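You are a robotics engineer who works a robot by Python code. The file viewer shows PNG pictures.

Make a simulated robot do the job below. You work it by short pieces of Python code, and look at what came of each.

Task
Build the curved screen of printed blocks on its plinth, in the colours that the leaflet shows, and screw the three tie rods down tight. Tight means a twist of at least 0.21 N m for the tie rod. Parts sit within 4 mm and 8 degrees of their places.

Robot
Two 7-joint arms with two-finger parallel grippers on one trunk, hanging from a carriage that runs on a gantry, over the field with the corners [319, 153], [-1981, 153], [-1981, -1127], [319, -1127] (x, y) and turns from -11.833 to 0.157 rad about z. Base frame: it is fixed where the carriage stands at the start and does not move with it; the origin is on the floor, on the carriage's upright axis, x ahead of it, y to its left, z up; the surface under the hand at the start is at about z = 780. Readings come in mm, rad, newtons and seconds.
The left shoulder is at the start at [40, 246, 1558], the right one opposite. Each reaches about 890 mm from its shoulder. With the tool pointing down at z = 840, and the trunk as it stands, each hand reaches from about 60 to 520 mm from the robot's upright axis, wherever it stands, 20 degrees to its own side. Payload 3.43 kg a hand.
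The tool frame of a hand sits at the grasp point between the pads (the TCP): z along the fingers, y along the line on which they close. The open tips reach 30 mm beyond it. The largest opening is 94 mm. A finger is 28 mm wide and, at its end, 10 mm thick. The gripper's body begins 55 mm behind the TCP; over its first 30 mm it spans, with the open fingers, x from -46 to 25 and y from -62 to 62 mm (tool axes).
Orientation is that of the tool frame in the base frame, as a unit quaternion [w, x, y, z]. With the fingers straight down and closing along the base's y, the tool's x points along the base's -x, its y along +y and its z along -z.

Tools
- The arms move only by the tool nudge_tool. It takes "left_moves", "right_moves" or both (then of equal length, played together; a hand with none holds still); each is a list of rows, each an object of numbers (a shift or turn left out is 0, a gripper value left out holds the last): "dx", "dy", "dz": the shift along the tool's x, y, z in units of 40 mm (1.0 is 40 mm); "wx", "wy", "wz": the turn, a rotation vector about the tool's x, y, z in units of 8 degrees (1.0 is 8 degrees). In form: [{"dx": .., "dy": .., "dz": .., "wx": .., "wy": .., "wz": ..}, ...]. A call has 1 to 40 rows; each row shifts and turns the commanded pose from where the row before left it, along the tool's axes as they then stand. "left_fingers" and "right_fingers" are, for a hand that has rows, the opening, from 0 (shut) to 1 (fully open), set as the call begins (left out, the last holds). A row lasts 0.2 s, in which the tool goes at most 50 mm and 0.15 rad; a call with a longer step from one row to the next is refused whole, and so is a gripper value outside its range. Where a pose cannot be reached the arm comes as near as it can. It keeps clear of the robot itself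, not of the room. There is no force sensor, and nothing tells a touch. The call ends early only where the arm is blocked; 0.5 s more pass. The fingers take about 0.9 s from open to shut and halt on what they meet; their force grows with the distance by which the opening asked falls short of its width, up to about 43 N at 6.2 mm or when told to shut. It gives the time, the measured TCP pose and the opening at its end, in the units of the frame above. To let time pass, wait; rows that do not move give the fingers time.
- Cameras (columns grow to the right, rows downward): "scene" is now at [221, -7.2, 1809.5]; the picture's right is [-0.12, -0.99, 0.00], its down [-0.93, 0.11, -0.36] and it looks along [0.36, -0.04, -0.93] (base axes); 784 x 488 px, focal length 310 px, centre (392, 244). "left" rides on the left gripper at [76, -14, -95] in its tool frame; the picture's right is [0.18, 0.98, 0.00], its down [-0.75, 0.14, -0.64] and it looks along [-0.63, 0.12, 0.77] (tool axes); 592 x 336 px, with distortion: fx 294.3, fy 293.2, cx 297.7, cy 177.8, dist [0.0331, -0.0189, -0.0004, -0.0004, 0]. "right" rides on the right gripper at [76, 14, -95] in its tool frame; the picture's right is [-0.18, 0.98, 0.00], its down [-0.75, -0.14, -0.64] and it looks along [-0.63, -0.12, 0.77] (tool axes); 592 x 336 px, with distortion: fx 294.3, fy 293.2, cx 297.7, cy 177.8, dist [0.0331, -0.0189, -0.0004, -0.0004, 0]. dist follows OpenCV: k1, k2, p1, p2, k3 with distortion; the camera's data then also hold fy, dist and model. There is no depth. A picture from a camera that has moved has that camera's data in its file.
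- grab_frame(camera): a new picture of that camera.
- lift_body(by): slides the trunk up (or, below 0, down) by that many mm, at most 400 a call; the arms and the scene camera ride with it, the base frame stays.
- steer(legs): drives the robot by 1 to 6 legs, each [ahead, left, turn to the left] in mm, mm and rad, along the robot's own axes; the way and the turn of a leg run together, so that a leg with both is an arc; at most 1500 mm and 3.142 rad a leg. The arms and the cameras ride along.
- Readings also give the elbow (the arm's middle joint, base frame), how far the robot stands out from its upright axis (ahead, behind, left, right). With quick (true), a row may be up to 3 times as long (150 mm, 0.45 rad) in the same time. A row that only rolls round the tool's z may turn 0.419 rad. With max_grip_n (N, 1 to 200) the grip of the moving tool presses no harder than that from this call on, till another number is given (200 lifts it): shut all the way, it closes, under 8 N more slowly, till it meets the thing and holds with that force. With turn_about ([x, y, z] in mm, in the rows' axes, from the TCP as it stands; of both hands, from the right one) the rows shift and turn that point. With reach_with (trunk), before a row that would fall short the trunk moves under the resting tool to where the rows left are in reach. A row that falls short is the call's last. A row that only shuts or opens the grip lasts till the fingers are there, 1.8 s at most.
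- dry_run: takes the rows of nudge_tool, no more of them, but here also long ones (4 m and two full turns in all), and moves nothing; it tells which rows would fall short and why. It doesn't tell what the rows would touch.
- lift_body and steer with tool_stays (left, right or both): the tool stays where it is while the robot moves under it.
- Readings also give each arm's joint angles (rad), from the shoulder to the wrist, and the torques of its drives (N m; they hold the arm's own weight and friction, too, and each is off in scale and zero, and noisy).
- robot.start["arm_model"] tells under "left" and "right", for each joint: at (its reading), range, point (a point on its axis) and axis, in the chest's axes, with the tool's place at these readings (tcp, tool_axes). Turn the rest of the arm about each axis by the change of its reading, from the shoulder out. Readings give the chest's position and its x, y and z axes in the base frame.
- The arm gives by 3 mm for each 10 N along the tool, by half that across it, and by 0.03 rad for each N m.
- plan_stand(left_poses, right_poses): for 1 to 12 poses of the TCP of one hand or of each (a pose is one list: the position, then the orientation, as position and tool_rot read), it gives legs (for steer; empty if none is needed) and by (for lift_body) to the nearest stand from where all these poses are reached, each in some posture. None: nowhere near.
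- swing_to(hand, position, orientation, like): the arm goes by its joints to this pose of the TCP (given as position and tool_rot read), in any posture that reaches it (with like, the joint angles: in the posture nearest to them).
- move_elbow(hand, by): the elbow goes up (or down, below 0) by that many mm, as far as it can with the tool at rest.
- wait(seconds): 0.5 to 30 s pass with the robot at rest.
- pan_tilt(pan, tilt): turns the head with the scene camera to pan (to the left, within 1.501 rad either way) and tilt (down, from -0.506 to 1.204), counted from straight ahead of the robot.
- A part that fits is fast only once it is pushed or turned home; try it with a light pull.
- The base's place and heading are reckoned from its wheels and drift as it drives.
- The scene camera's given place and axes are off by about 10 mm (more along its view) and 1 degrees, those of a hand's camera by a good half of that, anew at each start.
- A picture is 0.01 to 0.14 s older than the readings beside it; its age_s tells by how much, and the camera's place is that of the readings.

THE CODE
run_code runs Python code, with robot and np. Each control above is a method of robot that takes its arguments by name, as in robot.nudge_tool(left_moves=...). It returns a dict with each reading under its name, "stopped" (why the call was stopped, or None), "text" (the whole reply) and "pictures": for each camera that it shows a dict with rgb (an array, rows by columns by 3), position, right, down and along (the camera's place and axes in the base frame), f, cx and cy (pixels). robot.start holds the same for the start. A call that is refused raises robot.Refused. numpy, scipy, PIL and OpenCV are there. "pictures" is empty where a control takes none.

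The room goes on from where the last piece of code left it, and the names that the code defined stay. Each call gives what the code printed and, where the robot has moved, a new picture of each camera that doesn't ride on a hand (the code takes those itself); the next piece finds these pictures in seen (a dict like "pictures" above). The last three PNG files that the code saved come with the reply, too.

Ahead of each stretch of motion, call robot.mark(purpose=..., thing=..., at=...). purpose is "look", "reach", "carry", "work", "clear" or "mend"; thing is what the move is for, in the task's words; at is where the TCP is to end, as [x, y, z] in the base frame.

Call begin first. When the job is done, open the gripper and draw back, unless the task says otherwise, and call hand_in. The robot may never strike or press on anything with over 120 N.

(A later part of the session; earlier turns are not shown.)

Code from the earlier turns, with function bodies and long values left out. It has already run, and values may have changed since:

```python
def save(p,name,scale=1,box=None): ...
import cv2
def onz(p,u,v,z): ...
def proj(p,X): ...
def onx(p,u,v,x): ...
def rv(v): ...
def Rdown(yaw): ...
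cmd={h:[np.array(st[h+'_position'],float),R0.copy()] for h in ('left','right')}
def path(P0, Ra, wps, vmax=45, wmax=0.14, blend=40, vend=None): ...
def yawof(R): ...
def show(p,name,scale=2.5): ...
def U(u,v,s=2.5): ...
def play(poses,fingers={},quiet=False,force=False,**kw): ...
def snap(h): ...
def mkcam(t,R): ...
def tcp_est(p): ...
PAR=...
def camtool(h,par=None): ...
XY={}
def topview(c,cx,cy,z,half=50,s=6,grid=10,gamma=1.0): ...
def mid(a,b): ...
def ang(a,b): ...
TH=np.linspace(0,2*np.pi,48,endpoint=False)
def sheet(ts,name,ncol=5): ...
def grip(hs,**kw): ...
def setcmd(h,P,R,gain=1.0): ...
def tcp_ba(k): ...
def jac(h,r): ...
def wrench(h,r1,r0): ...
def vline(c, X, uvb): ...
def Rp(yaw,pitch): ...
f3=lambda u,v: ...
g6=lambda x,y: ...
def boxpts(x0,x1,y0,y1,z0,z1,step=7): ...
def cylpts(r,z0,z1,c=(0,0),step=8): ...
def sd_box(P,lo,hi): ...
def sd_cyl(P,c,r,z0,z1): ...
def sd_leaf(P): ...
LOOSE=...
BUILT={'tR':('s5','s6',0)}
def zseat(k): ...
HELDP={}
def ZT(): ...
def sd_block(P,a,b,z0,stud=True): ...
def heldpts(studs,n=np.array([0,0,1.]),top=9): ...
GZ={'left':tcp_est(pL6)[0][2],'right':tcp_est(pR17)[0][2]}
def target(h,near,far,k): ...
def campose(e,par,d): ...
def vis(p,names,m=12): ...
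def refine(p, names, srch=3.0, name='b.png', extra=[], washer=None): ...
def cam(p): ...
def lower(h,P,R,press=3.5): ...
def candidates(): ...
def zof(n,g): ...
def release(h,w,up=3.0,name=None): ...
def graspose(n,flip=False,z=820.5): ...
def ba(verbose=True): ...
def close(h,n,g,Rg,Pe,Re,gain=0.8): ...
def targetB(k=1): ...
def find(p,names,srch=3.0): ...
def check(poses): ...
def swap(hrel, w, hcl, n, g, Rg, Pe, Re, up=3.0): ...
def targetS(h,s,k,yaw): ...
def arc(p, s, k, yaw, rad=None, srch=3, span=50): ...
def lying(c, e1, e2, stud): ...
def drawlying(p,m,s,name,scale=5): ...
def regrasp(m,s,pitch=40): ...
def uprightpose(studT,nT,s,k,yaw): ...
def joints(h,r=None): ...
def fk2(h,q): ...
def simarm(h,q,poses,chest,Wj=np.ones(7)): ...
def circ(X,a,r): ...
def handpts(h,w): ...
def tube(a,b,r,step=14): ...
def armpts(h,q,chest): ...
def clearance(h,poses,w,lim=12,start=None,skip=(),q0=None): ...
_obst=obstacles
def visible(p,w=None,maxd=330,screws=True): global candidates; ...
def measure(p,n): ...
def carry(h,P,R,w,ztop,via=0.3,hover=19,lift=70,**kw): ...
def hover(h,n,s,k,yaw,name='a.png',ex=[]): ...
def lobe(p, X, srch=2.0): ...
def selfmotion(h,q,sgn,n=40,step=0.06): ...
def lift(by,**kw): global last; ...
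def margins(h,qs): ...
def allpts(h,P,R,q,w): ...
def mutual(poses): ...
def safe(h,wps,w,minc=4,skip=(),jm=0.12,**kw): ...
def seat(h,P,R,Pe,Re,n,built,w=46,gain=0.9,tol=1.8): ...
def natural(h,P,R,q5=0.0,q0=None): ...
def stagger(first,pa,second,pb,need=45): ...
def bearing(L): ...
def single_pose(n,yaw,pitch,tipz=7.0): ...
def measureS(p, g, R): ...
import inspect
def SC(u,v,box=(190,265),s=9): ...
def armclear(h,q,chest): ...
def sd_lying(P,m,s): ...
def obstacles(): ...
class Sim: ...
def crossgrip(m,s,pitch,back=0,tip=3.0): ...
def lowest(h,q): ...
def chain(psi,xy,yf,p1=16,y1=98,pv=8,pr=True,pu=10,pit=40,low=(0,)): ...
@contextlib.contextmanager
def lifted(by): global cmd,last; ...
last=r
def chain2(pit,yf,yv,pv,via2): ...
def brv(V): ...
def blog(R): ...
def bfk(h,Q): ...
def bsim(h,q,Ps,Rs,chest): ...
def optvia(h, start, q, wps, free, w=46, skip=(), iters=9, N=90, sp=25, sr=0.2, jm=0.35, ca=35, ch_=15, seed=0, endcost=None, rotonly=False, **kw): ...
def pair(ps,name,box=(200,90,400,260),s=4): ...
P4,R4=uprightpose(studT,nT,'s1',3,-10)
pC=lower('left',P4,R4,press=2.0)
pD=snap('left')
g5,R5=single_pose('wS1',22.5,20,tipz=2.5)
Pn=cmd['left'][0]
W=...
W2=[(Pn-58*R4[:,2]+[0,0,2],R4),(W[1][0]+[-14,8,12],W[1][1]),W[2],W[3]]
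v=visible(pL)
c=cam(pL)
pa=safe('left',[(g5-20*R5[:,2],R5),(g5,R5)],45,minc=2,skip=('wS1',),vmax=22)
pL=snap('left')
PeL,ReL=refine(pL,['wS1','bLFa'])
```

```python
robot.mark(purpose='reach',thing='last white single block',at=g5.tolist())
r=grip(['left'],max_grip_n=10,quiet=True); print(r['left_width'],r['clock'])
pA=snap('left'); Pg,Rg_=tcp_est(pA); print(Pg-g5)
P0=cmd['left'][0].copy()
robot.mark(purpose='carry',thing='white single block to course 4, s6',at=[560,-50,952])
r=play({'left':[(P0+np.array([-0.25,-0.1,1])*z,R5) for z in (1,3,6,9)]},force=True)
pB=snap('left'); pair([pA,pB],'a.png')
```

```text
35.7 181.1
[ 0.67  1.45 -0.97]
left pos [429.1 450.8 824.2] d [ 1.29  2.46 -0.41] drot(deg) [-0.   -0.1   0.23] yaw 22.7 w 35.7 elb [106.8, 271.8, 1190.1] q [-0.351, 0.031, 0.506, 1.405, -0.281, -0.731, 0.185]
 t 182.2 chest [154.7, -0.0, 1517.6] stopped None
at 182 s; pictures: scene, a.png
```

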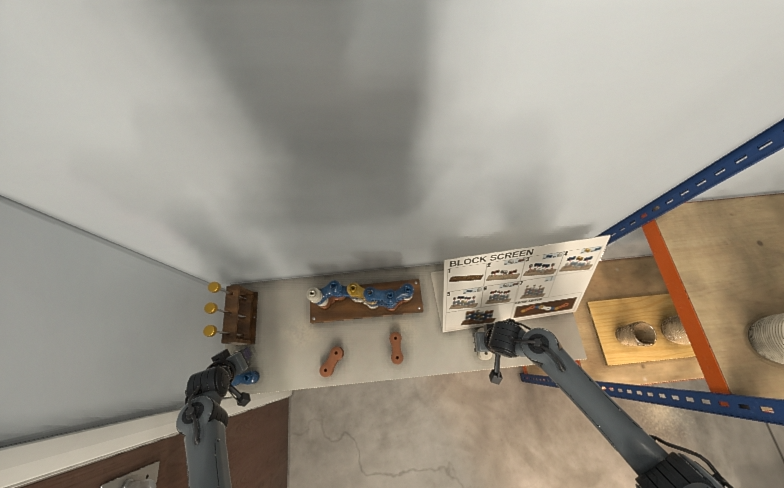

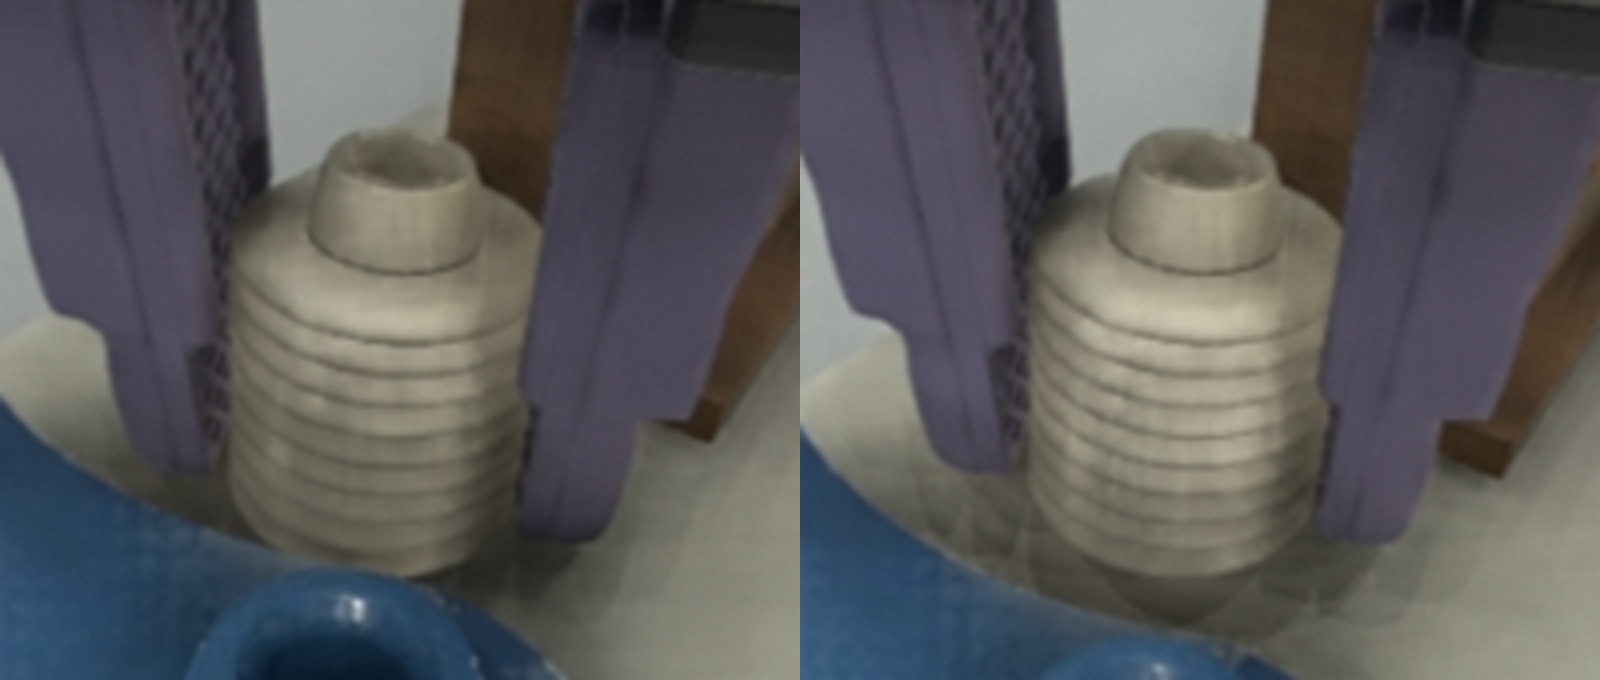

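```python
Pg=PeL+[0,0,-0.4]; studT=ReL.T@(np.r_[XY['wS1'],PAR['g'][0]]-Pg); nT=ReL.T@np.array([0,0,-1.]); print(studT,nT); studT[1]=0; nT[1]=0; nT/=np.linalg.norm(nT)
HELDP['left']=heldpts([studT],nT); LOOSE.pop('wS1')
def drawheld(p,studT,nT,name,extra=[],box=(1050,480,2000,1450)):
    c=mkcam(*camtool(p['hand'])); sc=5; im=cv2.resize(np.ascontiguousarray(p['rgb'][::-1,::-1]),None,fx=sc,fy=sc,interpolation=cv2.INTER_CUBIC); e1=np.cross([0,1.,0],nT); e2=np.cross(nT,e1)
    L=[(c,studT+t*nT+r_*(np.cos(TH)[:,None]*e1+np.sin(TH)[:,None]*e2),(255,0,0)) for t,r_ in ((0,7.5),(9,9),(10.5,17.7),(44,17.7))]
    L+=[(cam(p),np.array(X)+r_*np.stack([np.cos(TH),np.sin(TH),0*TH],1),(0,255,0)) for X,r_ in extra]
    for cc,X,col in L:
        for q in (np.array([591,335])-proj(cc,X)+.5)*sc-.5: cv2.circle(im,(int(round(q[0]*8)),int(round(q[1]*8))),10,col,-1,cv2.LINE_AA,3)
    save(im[box[1]:box[3],box[0]:box[2]],name)
drawheld(pB,studT,nT,'a.png')
for yf in (-55,):
    P6,R6=uprightpose(studT,nT,'s6',3,yf); print(P6)
    P0=cmd['left'][0]
    W=[(P0+[-4,-4,22],R5),(np.array([440,330,865.]),Rp(15,18)),(np.array([465,110,900.]),Rp(-15,18)),(P6+[-45,15,42],Rp(yf+8,20)),(P6+[0,0,32],R6),(P6+[0,0,19],R6)]
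    W=optvia('left',cmd['left'],last['left_joint angles'],W,[1,2],w=35,ca=45,iters=6,N=70,sr=0.12,sp=12,jm=0.4,vmax=45,blend=[10,60,60,25,8])
    pa=safe('left',W,35,minc=-10,jm=0.0,vmax=32,wmax=0.11,blend=[10,60,60,25,8]); print(clearance('left',pa,35,lim=25)); print([q.round(2) for q in clearance.q[::4]]); print(mutual({'left':pa}))
```

```text
[-9.19  0.48 -7.44] [0.34 0.   0.94]
[559.55 -48.43 951.58]
opt cost 22.4 margin 0.36 arm 40 handviol 4.8 len 13.4 [([448.0, 335.0, 874.0], 7, [-0.14, 0.0]), ([438.0, 96.0, 916.0], -20, [0.02, 0.17])]
left 21 rows; clearance [(-3.7, 'fingers', 'bRR', 'row 17'), (0.2, 'held', 'bRR', 'row 17'), (8.3, 'body', 'rack', 'row 0'), (8.8, 'fingers', 'bLF', 'row 0')] end q [ 0.04 -0.03 -0.56  1.51 -0.38 -1.22 -0.02] margin 0.36 j2
[(-3.7, 'fingers', 'bRR', 'row 17'), (0.2, 'held', 'bRR', 'row 17'), (8.3, 'body', 'rack', 'row 0'), (8.8, 'fingers', 'bLF', 'row 0'), (13.5, 'fingers', 'rack', 'row 0'), (13.5, 'held', 'bR', 'row 20'), (16.2, 'fingers', 'bR', 'row 20'), (17.7, 'held', 'table', 'row 0'), (18.5, 'held', 'rack', 'row 2'), (19.6, 'fingers', 'table', 'row 0'), (22.1, 'held', 'bLF', 'row 1')]
[array([-0.39,  0.01,  0.52,  1.49, -0.3 , -0.78,  0.2 ]), array([-0.4 , -0.02,  0.3 ,  1.67, -0.33, -1.11,  0.15]), array([-0.41, -0.03,  0.04,  1.76, -0.31, -1.27,  0.13]), array([-0.34, -0.02, -0.25,  1.76, -0.29, -1.36,  0.13]), array([-0.14,  0.07, -0.58,  1.76, -0.25, -1.31,  0.12]), array([ 0.04, -0.03, -0.56,  1.51, -0.38, -1.22, -0.02])]
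(np.float64(157.4), 18)
at 182 s; pictures: a.png
```

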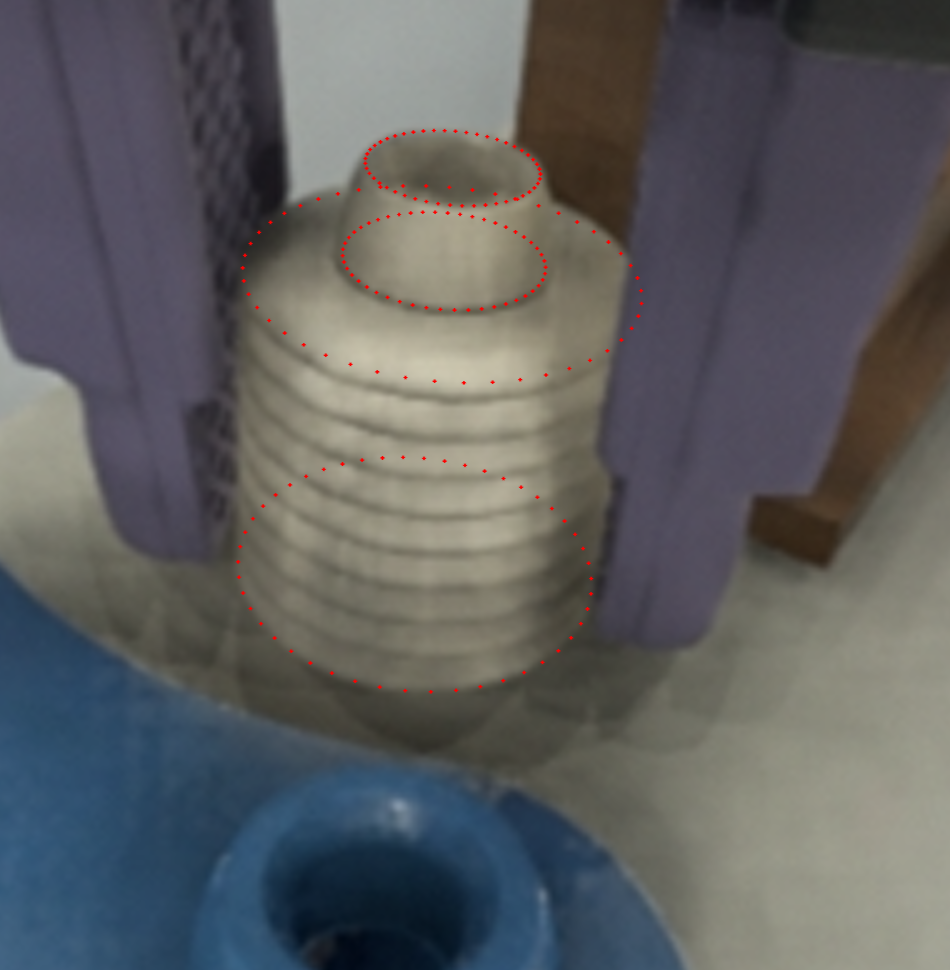

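```python
W2=[W[0],W[1],(np.array([445,70,925.]),W[2][1]),(P6+[-62,-8,50],Rp(yf+8,20)),(P6+[-4,-2,44],R6),(P6+[0,0,19],R6)]
pa=safe('left',W2,35,minc=7,jm=0.25,vmax=32,wmax=0.11,blend=[10,60,60,25,14]); print(clearance('left',pa,35,lim=20)); print(mutual({'left':pa}))
robot.mark(purpose='carry',thing='white single block to course 4, s6',at=P6.tolist())
r=play({'left':pa})
pL=snap('left'); v=visible(pL); print(v); show(pL,'c.png',2)
if v: PeL,ReL=refine(pL,v)
drawheld(pL,studT,nT,'a.png',[(np.r_[XY['s6'],915.],17.6),(np.r_[XY['s5'],961.7],7.6)],box=(900,480,2100,1680))
```

```text
left 22 rows; clearance [(8.3, 'body', 'rack', 'row 0'), (8.9, 'fingers', 'bLF', 'row 0'), (9.9, 'fingers', 'bRR', 'row 16')] end q [ 0.04 -0.03 -0.56  1.51 -0.39 -1.22 -0.02] margin 0.36 j2
[(8.3, 'body', 'rack', 'row 0'), (8.9, 'fingers', 'bLF', 'row 0'), (9.9, 'fingers', 'bRR', 'row 16'), (13.5, 'fingers', 'rack', 'row 0'), (13.5, 'held', 'bR', 'row 21'), (16.2, 'fingers', 'bR', 'row 21'), (17.8, 'held', 'bRR', 'row 20'), (17.8, 'held', 'table', 'row 0'), (18.5, 'held', 'rack', 'row 2'), (19.7, 'fingers', 'table', 'row 0')]
(np.float64(139.2), 18)
left pos [560.8 -46.2 969.8] d [ 1.25  2.23 -0.78] drot(deg) [0.27 0.16 0.26] yaw -54.7 w 35.7 elb [237.5, 217.8, 1184.3] q [0.051, -0.037, -0.559, 1.503, -0.38, -1.22, -0.019]
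 t 187.1 chest [154.6, -0.0, 1517.6] stopped None
['s5_4']
refined [560.26 -47.04 969.53] shift [-0.93  0.65 -0.45 -0.04 -0.01  0.03] res {'s5_4': 0.05} vs cmd [ 0.71  1.4  -1.05]
at 187 s; pictures: scene, c.png, b.png, a.png
```

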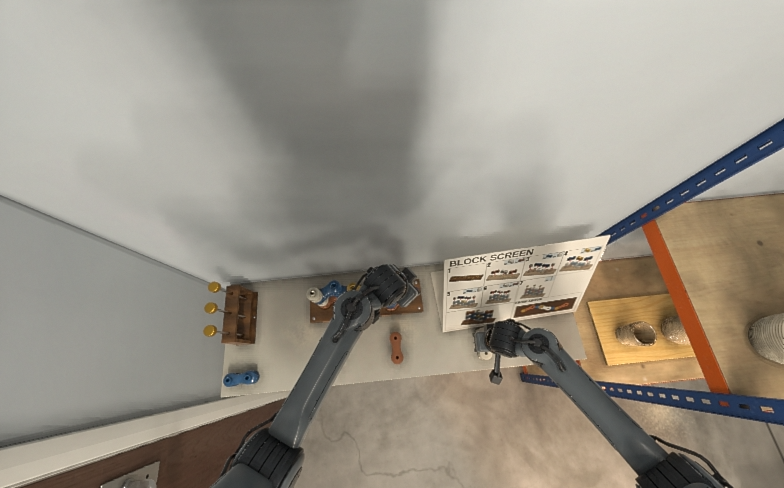

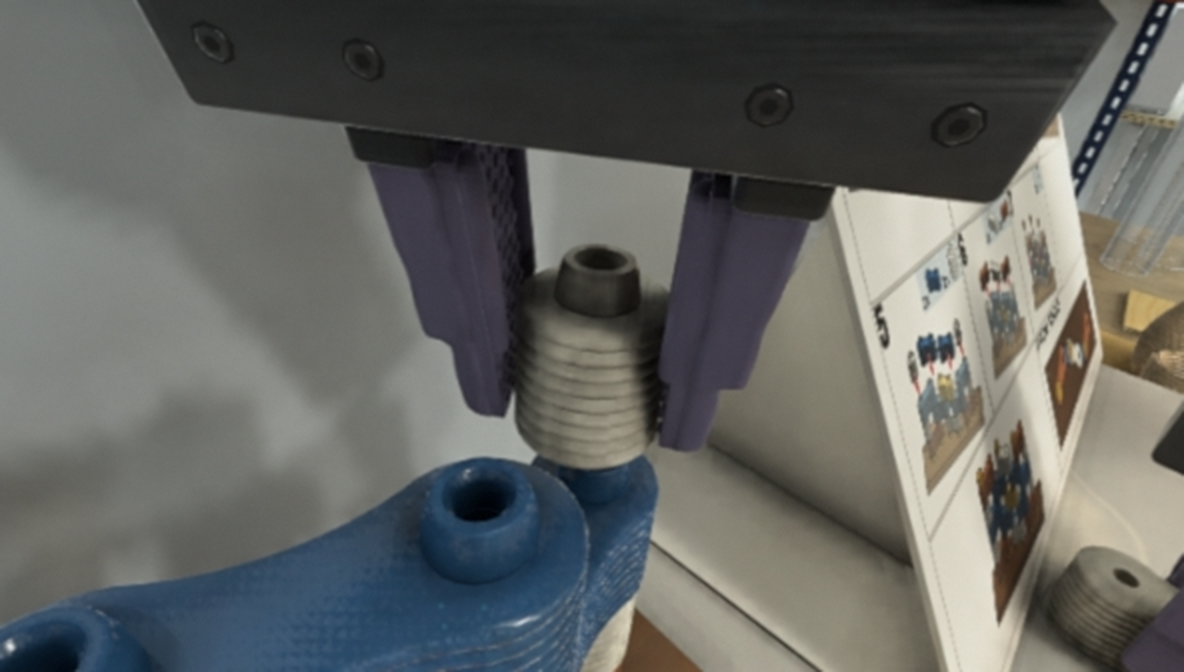

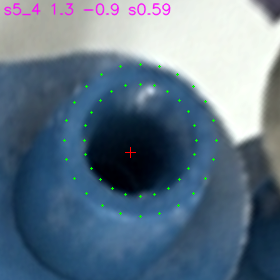

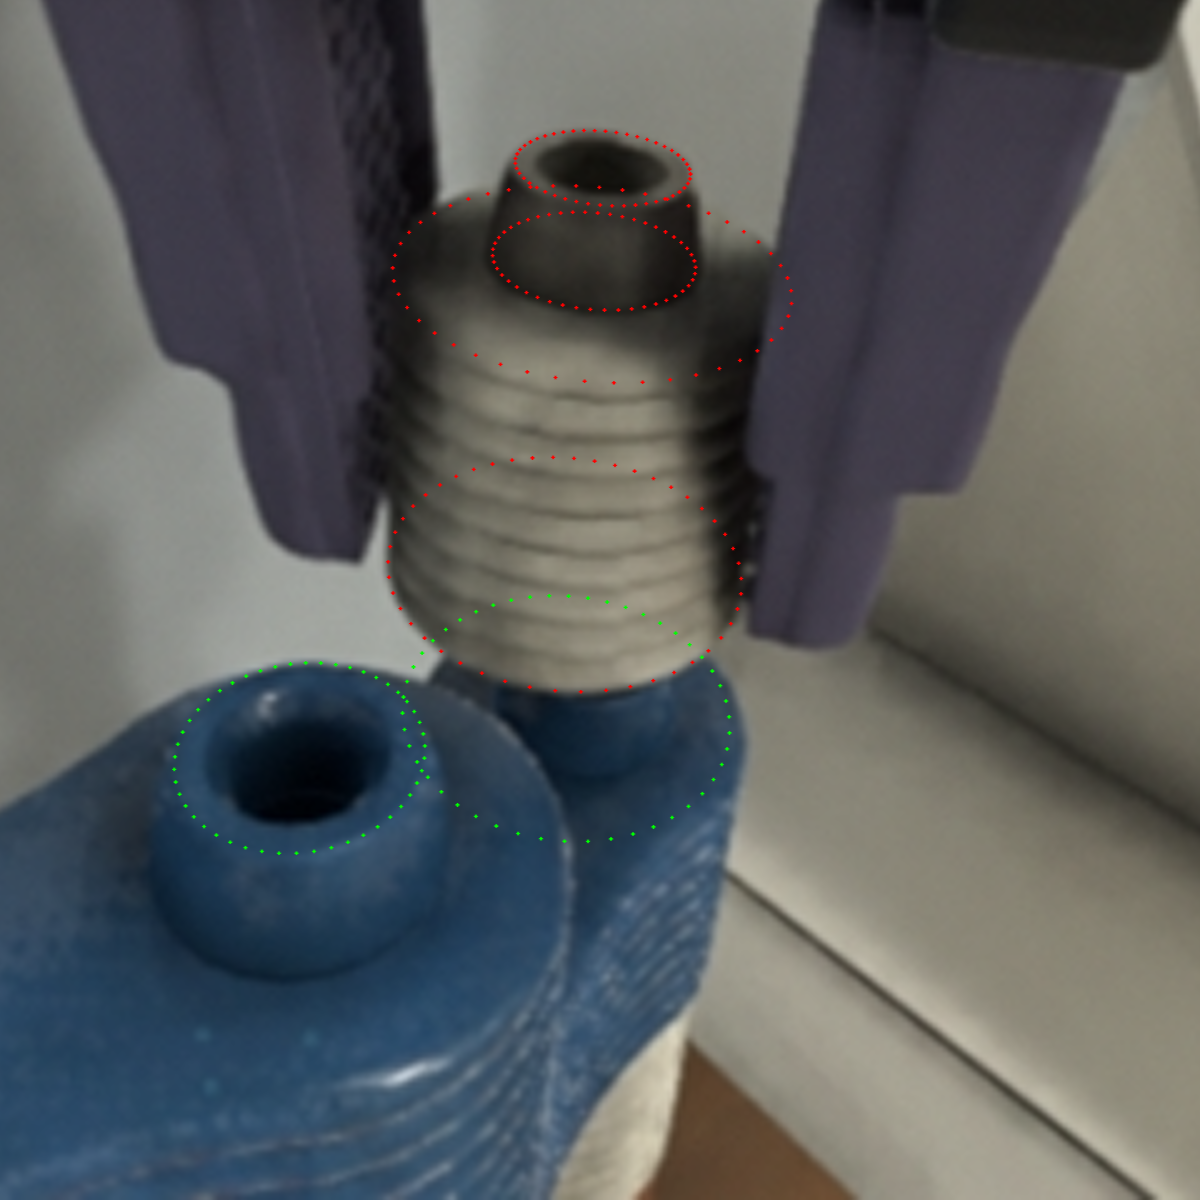

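```python
setcmd('left',PeL+1.5*ReL[:,1],ReL,0.9)
pC=lower('left',P6,R6,press=2.2); print(last['left_width'])
PeL,ReL=refine(pC,['s5_4'],name=None)
drawheld(pC,studT,nT,'a.png',[(np.r_[XY['s6'],915.],17.6),(np.r_[XY['s5'],961.7],7.6)],box=(900,480,2100,1680))
```

```text
left seat: est-target [ 0.68 -0.88  0.06]
35.7
refined [560.95 -47.33 951.52] shift [ 0.72  1.99 -0.13 -0.03  0.   -0.07] res {'s5_4': 0.05} vs cmd [1.4  1.1  2.14]
at 188 s; pictures: scene, a.png
```

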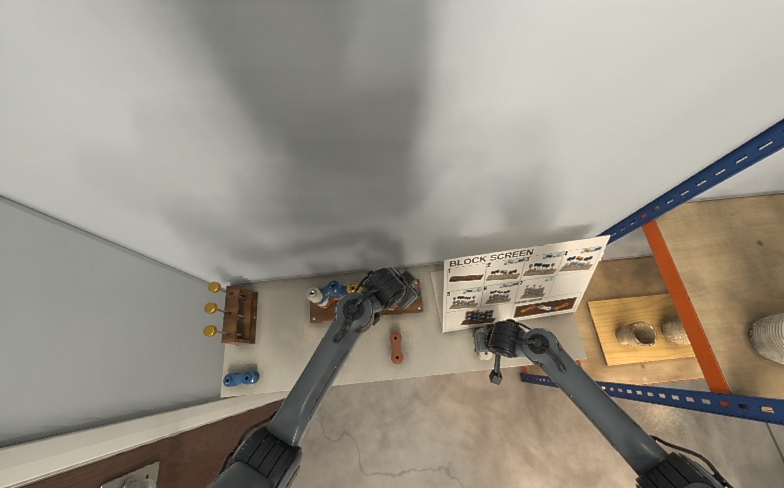

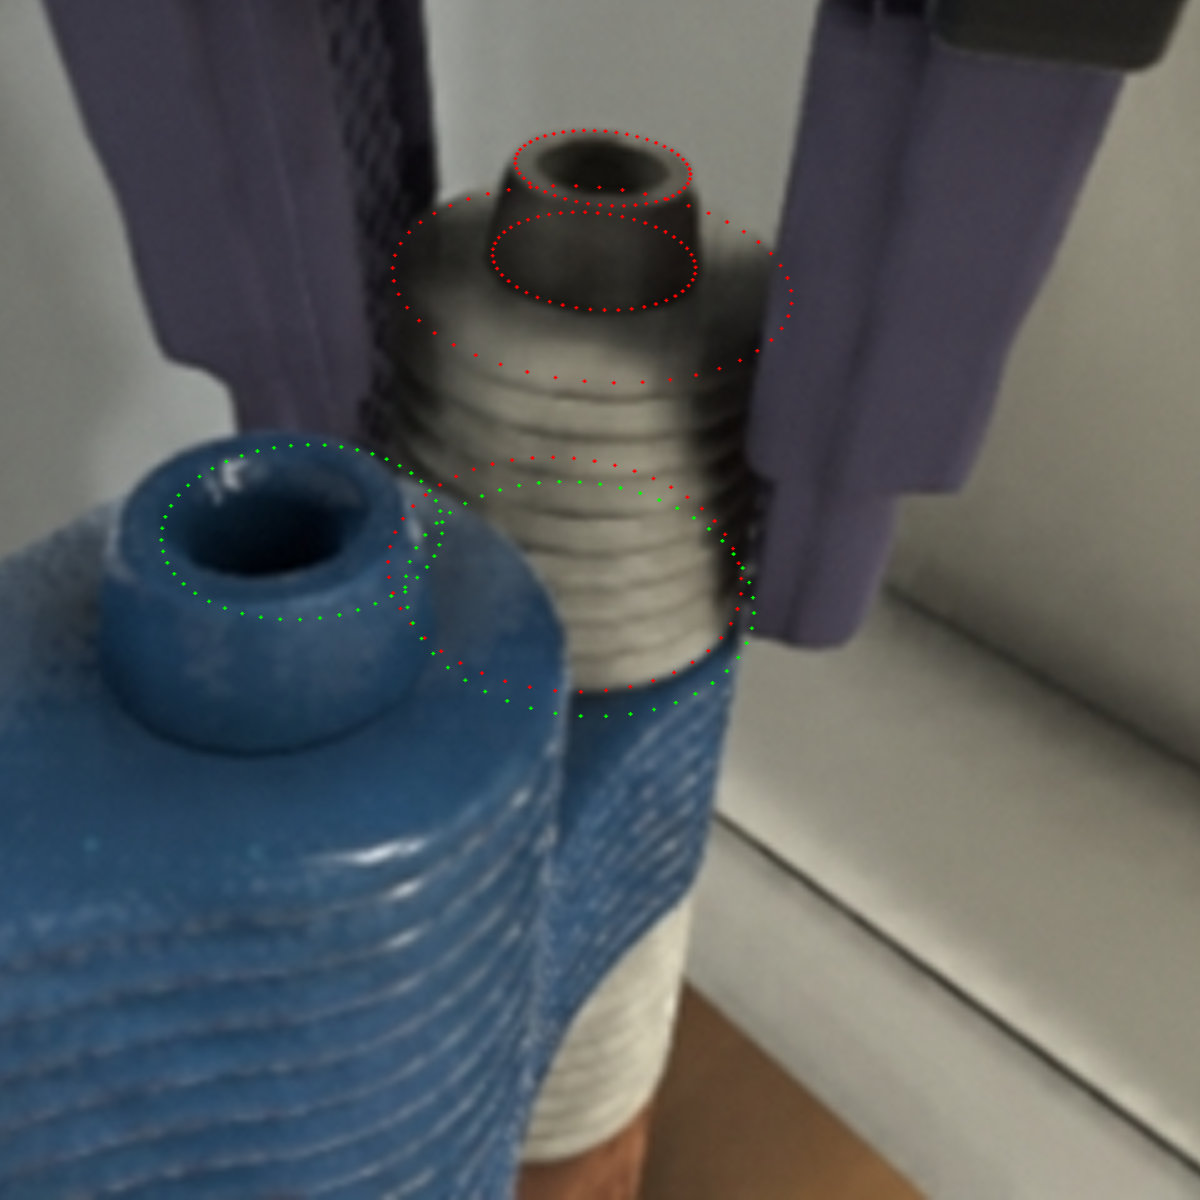

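```python
robot.mark(purpose='clear',thing='white single block just set',at=(P6+[0,0,50]).tolist())
release('left',46,up=3.2); BUILT['wS1']=('s6','s6',3)
pD=snap('left'); pair([pC,pD],'a.png',box=(200,90,430,300),s=3)
gB,RB=graspose('bLF'); Pn=cmd['left'][0]
W=[(Pn+[-2,0,56],R6),(np.array([470,90,1005.]),Rp(-15,10)),(np.array([400,330,930.]),Rp(60,0)),(gB+[0,0,48],RB)]
W=optvia('left',cmd['left'],last['left_joint angles'],W,[1,2],w=46,ca=45,iters=8,N=80,sr=0.15,sp=15,jm=0.35,blend=[12,60,60])
pa=safe('left',W,46,minc=-10,jm=0.0,blend=[12,60,60]); print(clearance('left',pa,46,lim=25)); print([q.round(2) for q in clearance.q[::4]])
S=Sim('left'); S.go('a',W,46,blend=[12,60,60]); S.go('down',[(gB,RB)],46,skip=('bLF',))
```

```text
left open 45.6
opt cost 34.4 margin 0.10 arm 45 handviol 0.0 len 19.5 [([466.0, 88.0, 1010.0], 5, [-0.23, -0.06]), ([419.0, 352.0, 986.0], 57, [0.1, -0.02])]
left 22 rows; clearance [(4.6, 'fingers', 'wS1', 'row 0')] end q [-0.08 -0.3   0.89  1.59  0.42 -1.28  0.27] margin 0.11 j2
[(4.6, 'fingers', 'wS1', 'row 0'), (13.0, 'fingers', 'bR', 'row 0'), (14.6, 'fingers', 'bRR', 'row 3'), (22.0, 'fingers', 'bLF', 'row 21'), (23.8, 'body', 'rod1', 'row 18')]
[array([ 0.04, -0.04, -0.55,  1.53, -0.39, -1.24, -0.02]), array([-0.06,  0.16, -0.7 ,  1.84, -0.08, -1.4 ,  0.31]), array([-0.08,  0.39, -0.86,  1.99,  0.25, -1.52,  0.7 ]), array([-0.4 ,  0.26, -0.35,  2.07,  0.4 , -1.58,  0.57]), array([-0.39, -0.03,  0.22,  1.94,  0.5 , -1.63,  0.35]), array([-0.11, -0.29,  0.83,  1.62,  0.44, -1.3 ,  0.26])]
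a          22 [-0.08 -0.3   0.89  1.59  0.42 -1.28  0.27] m 0.11 j2 [(4.6, 'fingers', 'wS1', 'row 0')]
down       2 [-0.01 -0.27  0.98  1.39  0.34 -1.14  0.28] m 0.11 j2 []
at 189 s; pictures: scene, a.png
```

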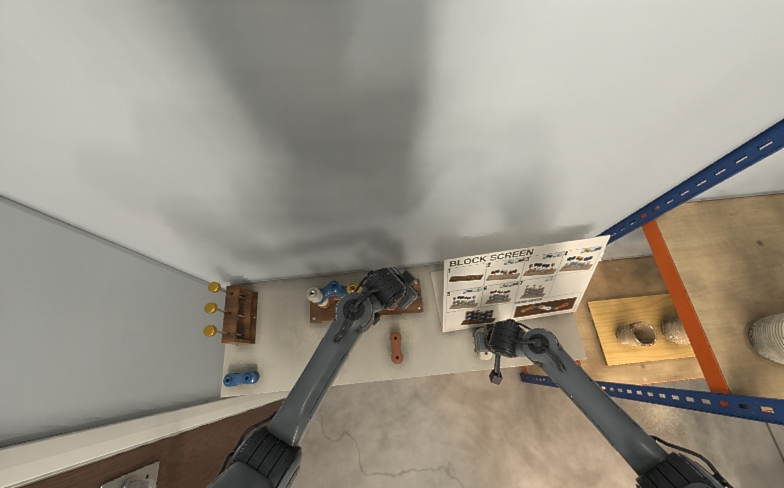

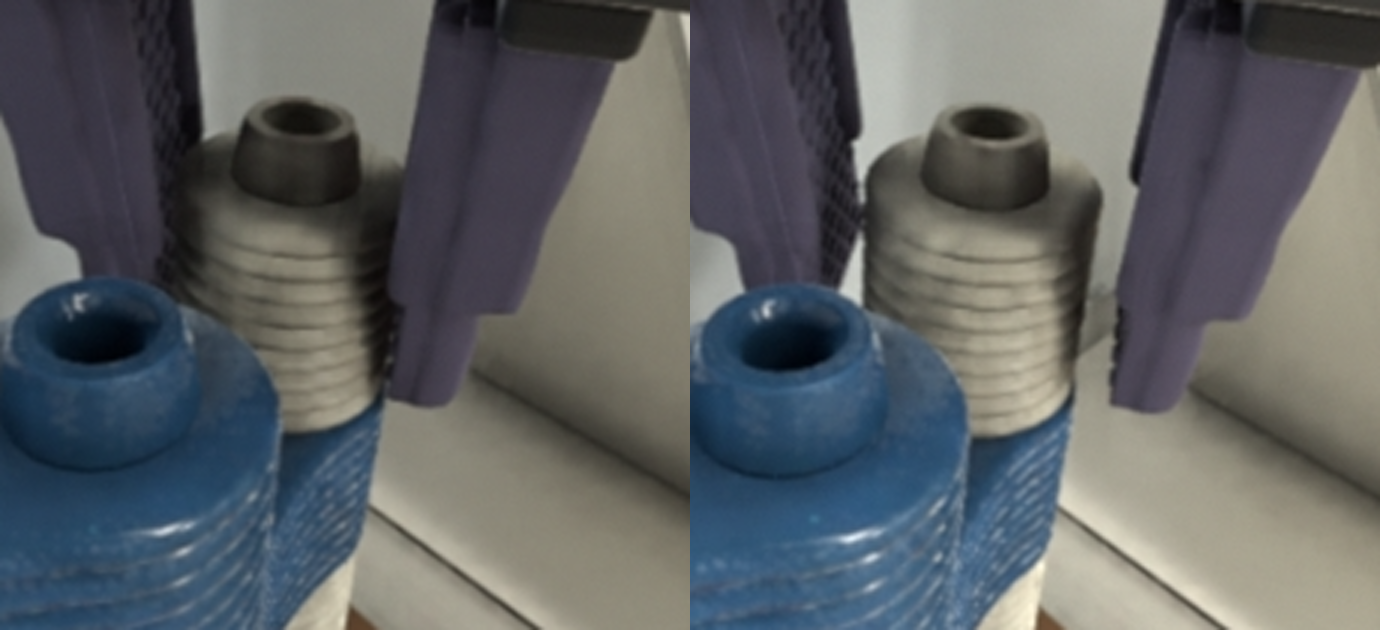

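```python
res=[]
for k,(a,b) in enumerate(((Rp(-35,18),rv([-0.25,0,0])@Rp(20,10)),(rv([0.2,0,0])@Rp(20,0),rv([0.1,0,0])@Rp(80,0)),(Rp(-45,20),Rp(-10,20)))):
    W=[(Pn+[-2,0,56],R6),(np.array([470,90,1005.]),a),(np.array([400,330,930.]),b),(gB+[0,-10,70],Rp(80,0)),(gB+[0,0,45],RB)]
    S=Sim('left'); S.go('a%d'%k,W,46,blend=[12,60,60,20]); print([q.round(2) for q in clearance.q[::4]])
```

```text
a0         22 [-0.24 -0.18  0.79  1.59 -0.17 -1.29  0.95] m 0.01 j2 [(4.6, 'fingers', 'wS1', 'row 0')]
[array([ 0.04, -0.04, -0.55,  1.54, -0.39, -1.24, -0.02]), array([-0.33,  0.14, -0.38,  2.  , -0.34, -1.32,  0.12]), array([-0.5 , -0.29,  0.35,  2.02, -0.64, -1.28,  0.12]), array([-0.28, -0.38,  0.87,  1.86, -0.89, -1.32,  0.44]), array([-0.3 , -0.27,  0.8 ,  1.78, -0.5 , -1.32,  0.69]), array([-0.25, -0.18,  0.78,  1.61, -0.19, -1.3 ,  0.93])]
a1         24 [-0.16 -0.25  0.84  1.59  0.17 -1.29  0.56] m 0.14 j2 [(4.6, 'fingers', 'wS1', 'row 0')]
[array([ 0.04, -0.04, -0.55,  1.53, -0.39, -1.24, -0.02]), array([ 0.  ,  0.1 , -0.7 ,  1.76, -0.1 , -1.47,  0.31]), array([ 0.03,  0.23, -0.84,  1.83,  0.16, -1.68,  0.7 ]), array([-0.08,  0.35, -0.78,  1.91,  0.37, -1.75,  0.97]), array([-0.42,  0.25, -0.33,  1.95,  0.56, -1.51,  0.9 ]), array([-0.32, -0.25,  0.6 ,  1.78,  0.21, -1.35,  0.55])]
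a2         25 [-0.25 -0.17  0.78  1.59 -0.19 -1.29  0.98] m 0.21 j2 [(4.6, 'fingers', 'wS1', 'row 0')]
[array([ 0.04, -0.04, -0.55,  1.53, -0.39, -1.24, -0.02]), array([-0.35,  0.07, -0.28,  1.99, -0.51, -1.29, -0.  ]), array([-0.62,  0.08,  0.12,  2.03, -0.56, -1.03,  0.1 ]), array([-0.61, -0.02,  0.4 ,  1.92, -0.59, -0.98,  0.35]), array([-0.49, -0.14,  0.58,  1.84, -0.53, -1.14,  0.6 ]), array([-0.34, -0.19,  0.72,  1.74, -0.37, -1.29,  0.81]), array([-0.25, -0.17,  0.78,  1.59, -0.19, -1.29,  0.98])]
at 189 s; pictures: none, as the robot has not moved
```

```python
W=[(Pn+[-2,0,56],R6),(np.array([470,100,1000.]),Rp(-45,20)),(np.array([410,350,930.]),Rp(-5,20)),(gB+[0,-15,75],Rp(70,5)),(gB+[0,0,45],RB)]
W=optvia('left',cmd['left'],last['left_joint angles'],W,[1,2,3],w=46,ca=40,iters=9,N=90,sr=0.15,sp=15,jm=0.33,blend=[12,60,60,20])
pa=safe('left',W,46,minc=-10,jm=0.0,blend=[12,60,60,20]); print(clearance('left',pa,46,lim=25)); print([q.round(2) for q in clearance.q[::4]])
S=Sim('left'); S.go('a',W,46,blend=[12,60,60,20]); S.go('down',[(gB,RB)],46,skip=('bLF',))
Pt=np.r_[mid('s2','s3'),820.5+28.3+108]; Rt=Rdown(ang('s2','s3')); print(yawof(Rt))
S.go('carry',[(gB+[0,0,40],RB),(np.array([430,300,960.]),Rdown(85)),(Pt+[-30,0,55],Rt),(Pt+[0,0,40],Rt),(Pt,Rt)],25,skip=('bLF',),blend=[20,60,30,10])
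```

```text
opt cost 27.9 margin 0.36 arm 20 handviol 0.0 len 19.7 [([493.0, 80.0, 999.0], -30, [-0.38, 0.06]), ([421.0, 342.0, 929.0], 24, [-0.41, -0.02]), ([384.0, 428.0, 900.0], 61, [-0.12, -0.11])]
left 22 rows; clearance [(4.6, 'fingers', 'wS1', 'row 0'), (11.7, 'fingers', 'bRR', 'row 3')] end q [-0.37  0.1   0.6   1.53 -0.77 -1.16  1.78] margin 0.36 j2
[(4.6, 'fingers', 'wS1', 'row 0'), (11.7, 'fingers', 'bRR', 'row 3'), (13.0, 'fingers', 'bR', 'row 0'), (20.3, 'fingers', 'bLF', 'row 21'), (25.9, 'arm', 'handle', 'row 21')]
[array([ 0.04, -0.04, -0.55,  1.53, -0.39, -1.24, -0.02]), array([-0.08,  0.41, -0.82,  1.95,  0.06, -1.28,  0.32]), array([-0.51,  0.54, -0.37,  2.02, -0.02, -0.98,  0.68]), array([-0.67,  0.45,  0.04,  1.9 , -0.32, -0.84,  1.16]), array([-0.56,  0.27,  0.33,  1.75, -0.63, -1.03,  1.53]), array([-0.38,  0.1 ,  0.58,  1.55, -0.77, -1.16,  1.76])]
a          22 [-0.37  0.1   0.6   1.53 -0.77 -1.16  1.78] m 0.36 j2 [(4.6, 'fingers', 'wS1', 'row 0'), (11.7, 'fingers', 'bRR', 'row 3')]
down       2 [-0.35  0.17  0.48  1.36 -0.61 -1.03  1.72] m 0.54 j2 []
77.86455924591233
carry      13 [ 0.09 -0.01 -0.2   1.47 -0.65 -1.55  2.21] m 0.27 j6 [(9.1, 'fingers', 'bLM', 'row 12'), (9.1, 'fingers', 'y', 'row 12')]
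at 189 s; pictures: none, as the robot has not moved
```

```python
robot.mark(purpose='reach',thing='last blue block',at=gB.tolist())
r=play({'left':pa})
pL=snap('left'); v=visible(pL); print(v); PeL,ReL=refine(pL,v); show(pL,'a.png',2)
```

```text
left pos [377.8 446.1 863. ] d [ 2.15  0.87 -2.5 ] drot(deg) [-0.08 -0.24 -0.22] yaw 91.0 w 45.6 elb [100.9, 296.3, 1197.6] q [-0.361, 0.091, 0.595, 1.522, -0.75, -1.162, 1.749]
 t 193.6 chest [154.6, -0.0, 1517.8] stopped None
['bLFa', 'bLFb']
refined [377.52 443.34 863.27] shift [ 0.14 -0.81 -0.12 -0.01 -0.01  0.06] res {'bLFa': 0.1, 'bLFb': 0.1} vs cmd [ 1.88 -1.89 -2.23]
at 194 s; pictures: scene, b.png, a.png
```

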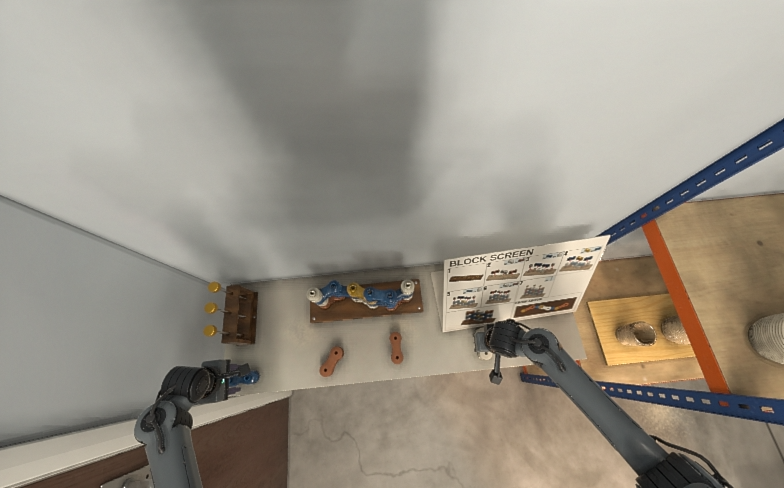

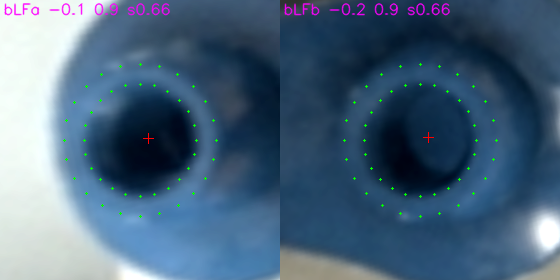

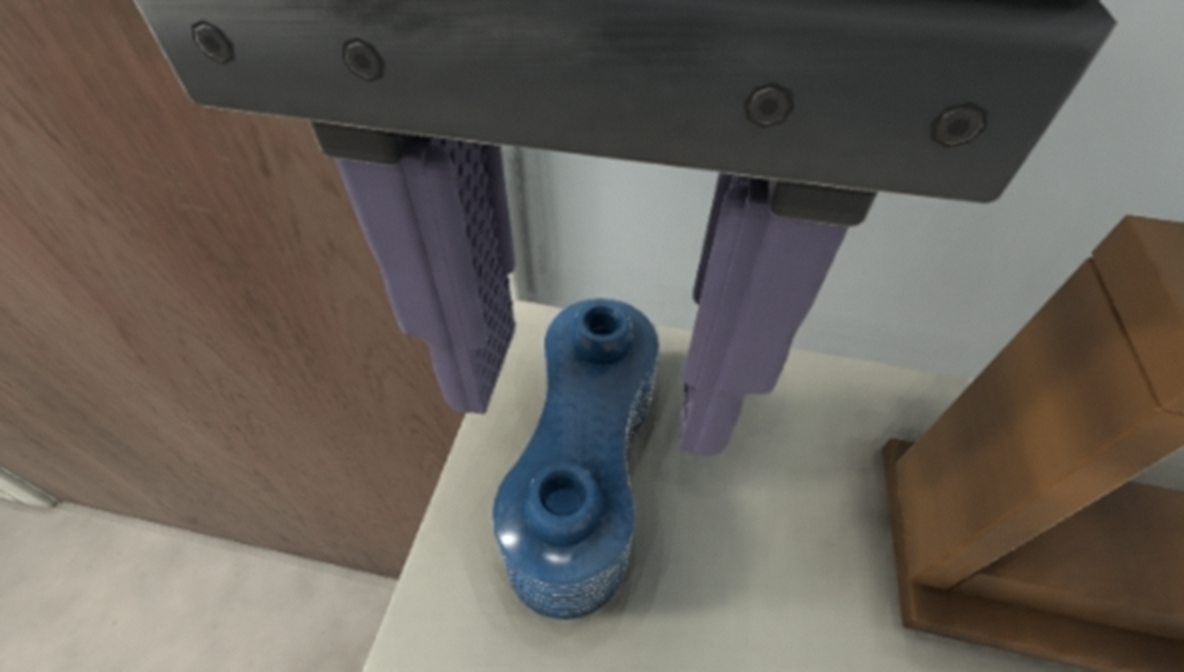

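```python
setcmd('left',PeL,ReL,0.8); gB[2]=819.5
pa=safe('left',[(gB+[0,0,20],RB),(gB,RB)],46,minc=3,skip=('bLF',),vmax=22)
r=play({'left':pa},quiet=True)
pL=snap('left'); PeL,ReL=refine(pL,['bLFa','bLFb'],name=None)
assert np.abs(PeL-gB).max()<3
setcmd('left',PeL,ReL,0.7)
r=play({'left':[(gB,RB)]},{'left':0},quiet=True,force=True,max_grip_n=20); print(r['left_width'])
if r['left_width']>29: r=grip(['left'],quiet=True)
pA=snap('left'); LOOSE.pop('bLF'); GZ['left']=0.5*(tcp_est(pA)[0][2]+gB[2]); sheet(measure(pA,'bLF'),'b.png'); print(GZ,r['left_width'])
Pt,Rt=target('left','s3','s2',3); print(Pt,yawof(Rt))
def gentle(h,z=(1.5,4.5,10)): P,R=cmd[h]; return [(P+[0,0,a],R) for a in z]
pre=gentle('left')
W=[(gB+[0,-2,45],RB),(np.array([420,310,950.]),Rdown(86)),(Pt+[-35,5,55],Rt),(Pt+[0,0,42],Rt),(Pt+[0,0,19],Rt)]
pa=pre+path(pre[-1][0],RB,W,blend=[20,60,30,12],vmax=40); print(len(pa),clearance('left',pa,25,lim=20),margins('left',clearance.q).round(2))
```

```text
left 4 rows; clearance [(9.4, 'fingers', 'table', 'row 3')] end q [-0.35  0.16  0.49  1.36 -0.6  -1.03  1.7 ] margin 0.50 j2
refined [376.33 445.22 819.68] shift [ 1.   -0.16 -0.26  0.05  0.01  0.5 ] res {'bLFa': 0.95, 'bLFb': 0.65} vs cmd [ 0.69 -0.01  0.18]
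29.7
 in hand [[26.8, 0.3, -5.0], [-27.2, -0.0, -5.0]] L 54.1
{'left': np.float64(820.4674196472872), 'right': np.float64(820.68811337069)} 25.0
[584.1  122.23 956.77] 78.1828658573637
17 [(0.8, 'held', 'table', 'row 0'), (8.4, 'held', 'wS2', 'row 13'), (10.9, 'fingers', 'table', 'row 0'), (13.5, 'held', 'bLM', 'row 16'), (13.5, 'held', 'y', 'row 16'), (17.0, 'held', 'bRR', 'row 15'), (18.2, 'fingers', 'wS2', 'row 12'), (27.5, 'arm', 'wall', 'row 16')] [0.76 0.31 1.98 0.6  0.68 0.28 0.85]
at 197 s; pictures: scene, b.png
```

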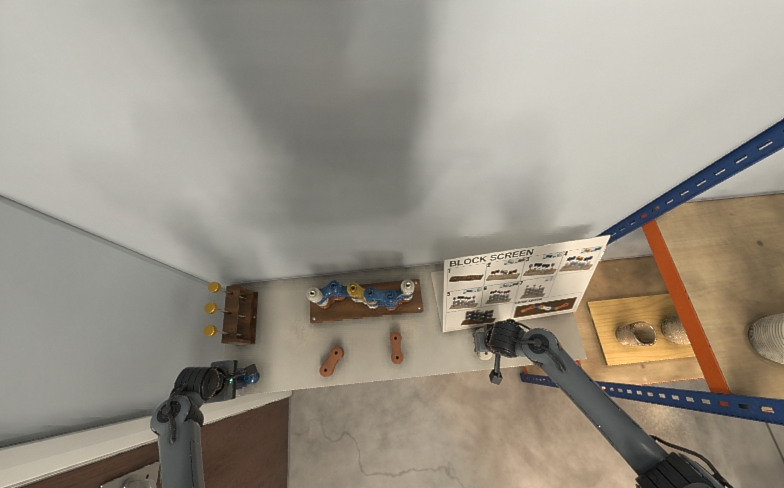

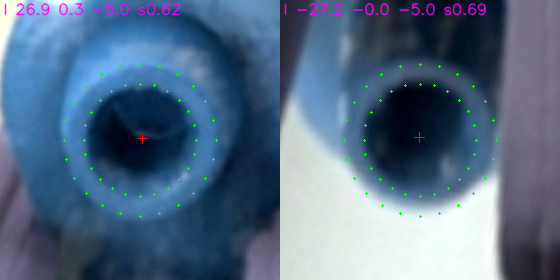

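```python
W=[(gB+[0,-2,45],RB),(np.array([415,290,955.]),Rdown(86)),(Pt+[-55,0,58],Rt),(Pt+[0,0,46],Rt),(Pt+[0,0,19],Rt)]
pa=pre+path(pre[-1][0],RB,W,blend=[20,60,30,14],vmax=40); cl=clearance('left',pa,25,lim=20); print(len(pa),cl,margins('left',clearance.q).round(2))
assert [c for c in cl if c[2]!='table'][0][0]>10 and margins('left',clearance.q).min()>0.24
robot.mark(purpose='carry',thing='blue block to course 4, s2-s3',at=Pt.tolist())
r=play({'left':pa})
p,Pe,Re=hover('left','bLF','s3',3,yawof(Rt),'a.png')
```

```text
17 [(0.8, 'held', 'table', 'row 0'), (10.9, 'fingers', 'table', 'row 0'), (13.5, 'held', 'bLM', 'row 16'), (13.5, 'held', 'y', 'row 16'), (16.2, 'held', 'bRR', 'row 15'), (16.5, 'held', 'wS2', 'row 15'), (27.5, 'arm', 'wall', 'row 16')] [0.73 0.31 1.98 0.56 0.7  0.26 0.86]
left pos [582.8 121.  977.3] d [-1.3  -1.23  1.53] drot(deg) [ 0.27  0.22 -0.27] yaw 77.9 w 0.0 elb [245.5, 227.6, 1182.4] q [0.068, -0.042, -0.182, 1.536, -0.583, -1.627, 2.122]
 t 200.6 chest [154.6, -0.0, 1517.2] stopped None
Traceback (most recent call last):
  File "code151", line 6, in <module>
    p,Pe,Re=hover('left','bLF','s3',3,yawof(Rt),'a.png')
            ~~~~~^^^^^^^^^^^^^^^^^^^^^^^^^^^^^^^^^^^^^^^
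  File "code69", line 13, in hover
    p=snap(h); w=last[h+'_width']; assert w>20,'lost the block'
                                          ^^^^
AssertionError: lost the block
at 201 s; pictures: scene
```

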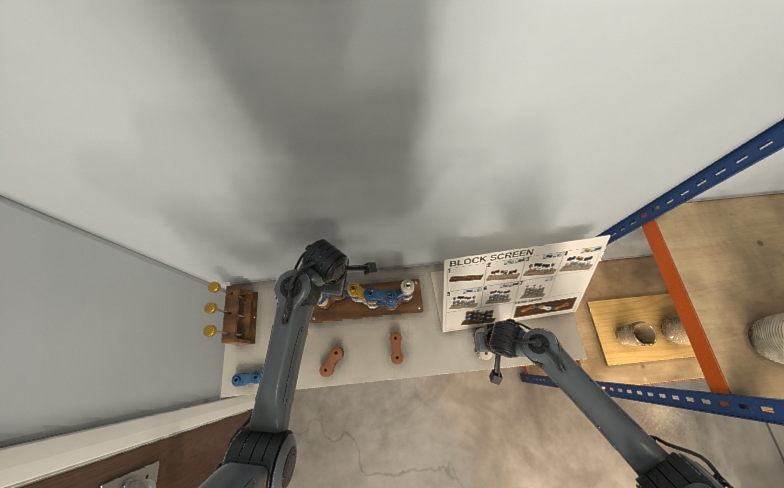

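```python
HELDP.pop('left',None)
def scene():
    r=robot.grab_frame(camera='scene'); s=dict(r['pictures']['scene']); s['hand']='scene'; s['r']={k:v for k,v in last.items() if k!='pictures'}; return s
sc11=scene(); save(sc11['rgb'],'a.png',14,(210,345,300,410))
c=cam(sc11); save(topview(c,385,430,825.4,half=70,s=5),'c.png')
pL=snap('left'); show(pL,'b.png',2)
```

```text
at 201 s; pictures: a.png, c.png, b.png
```

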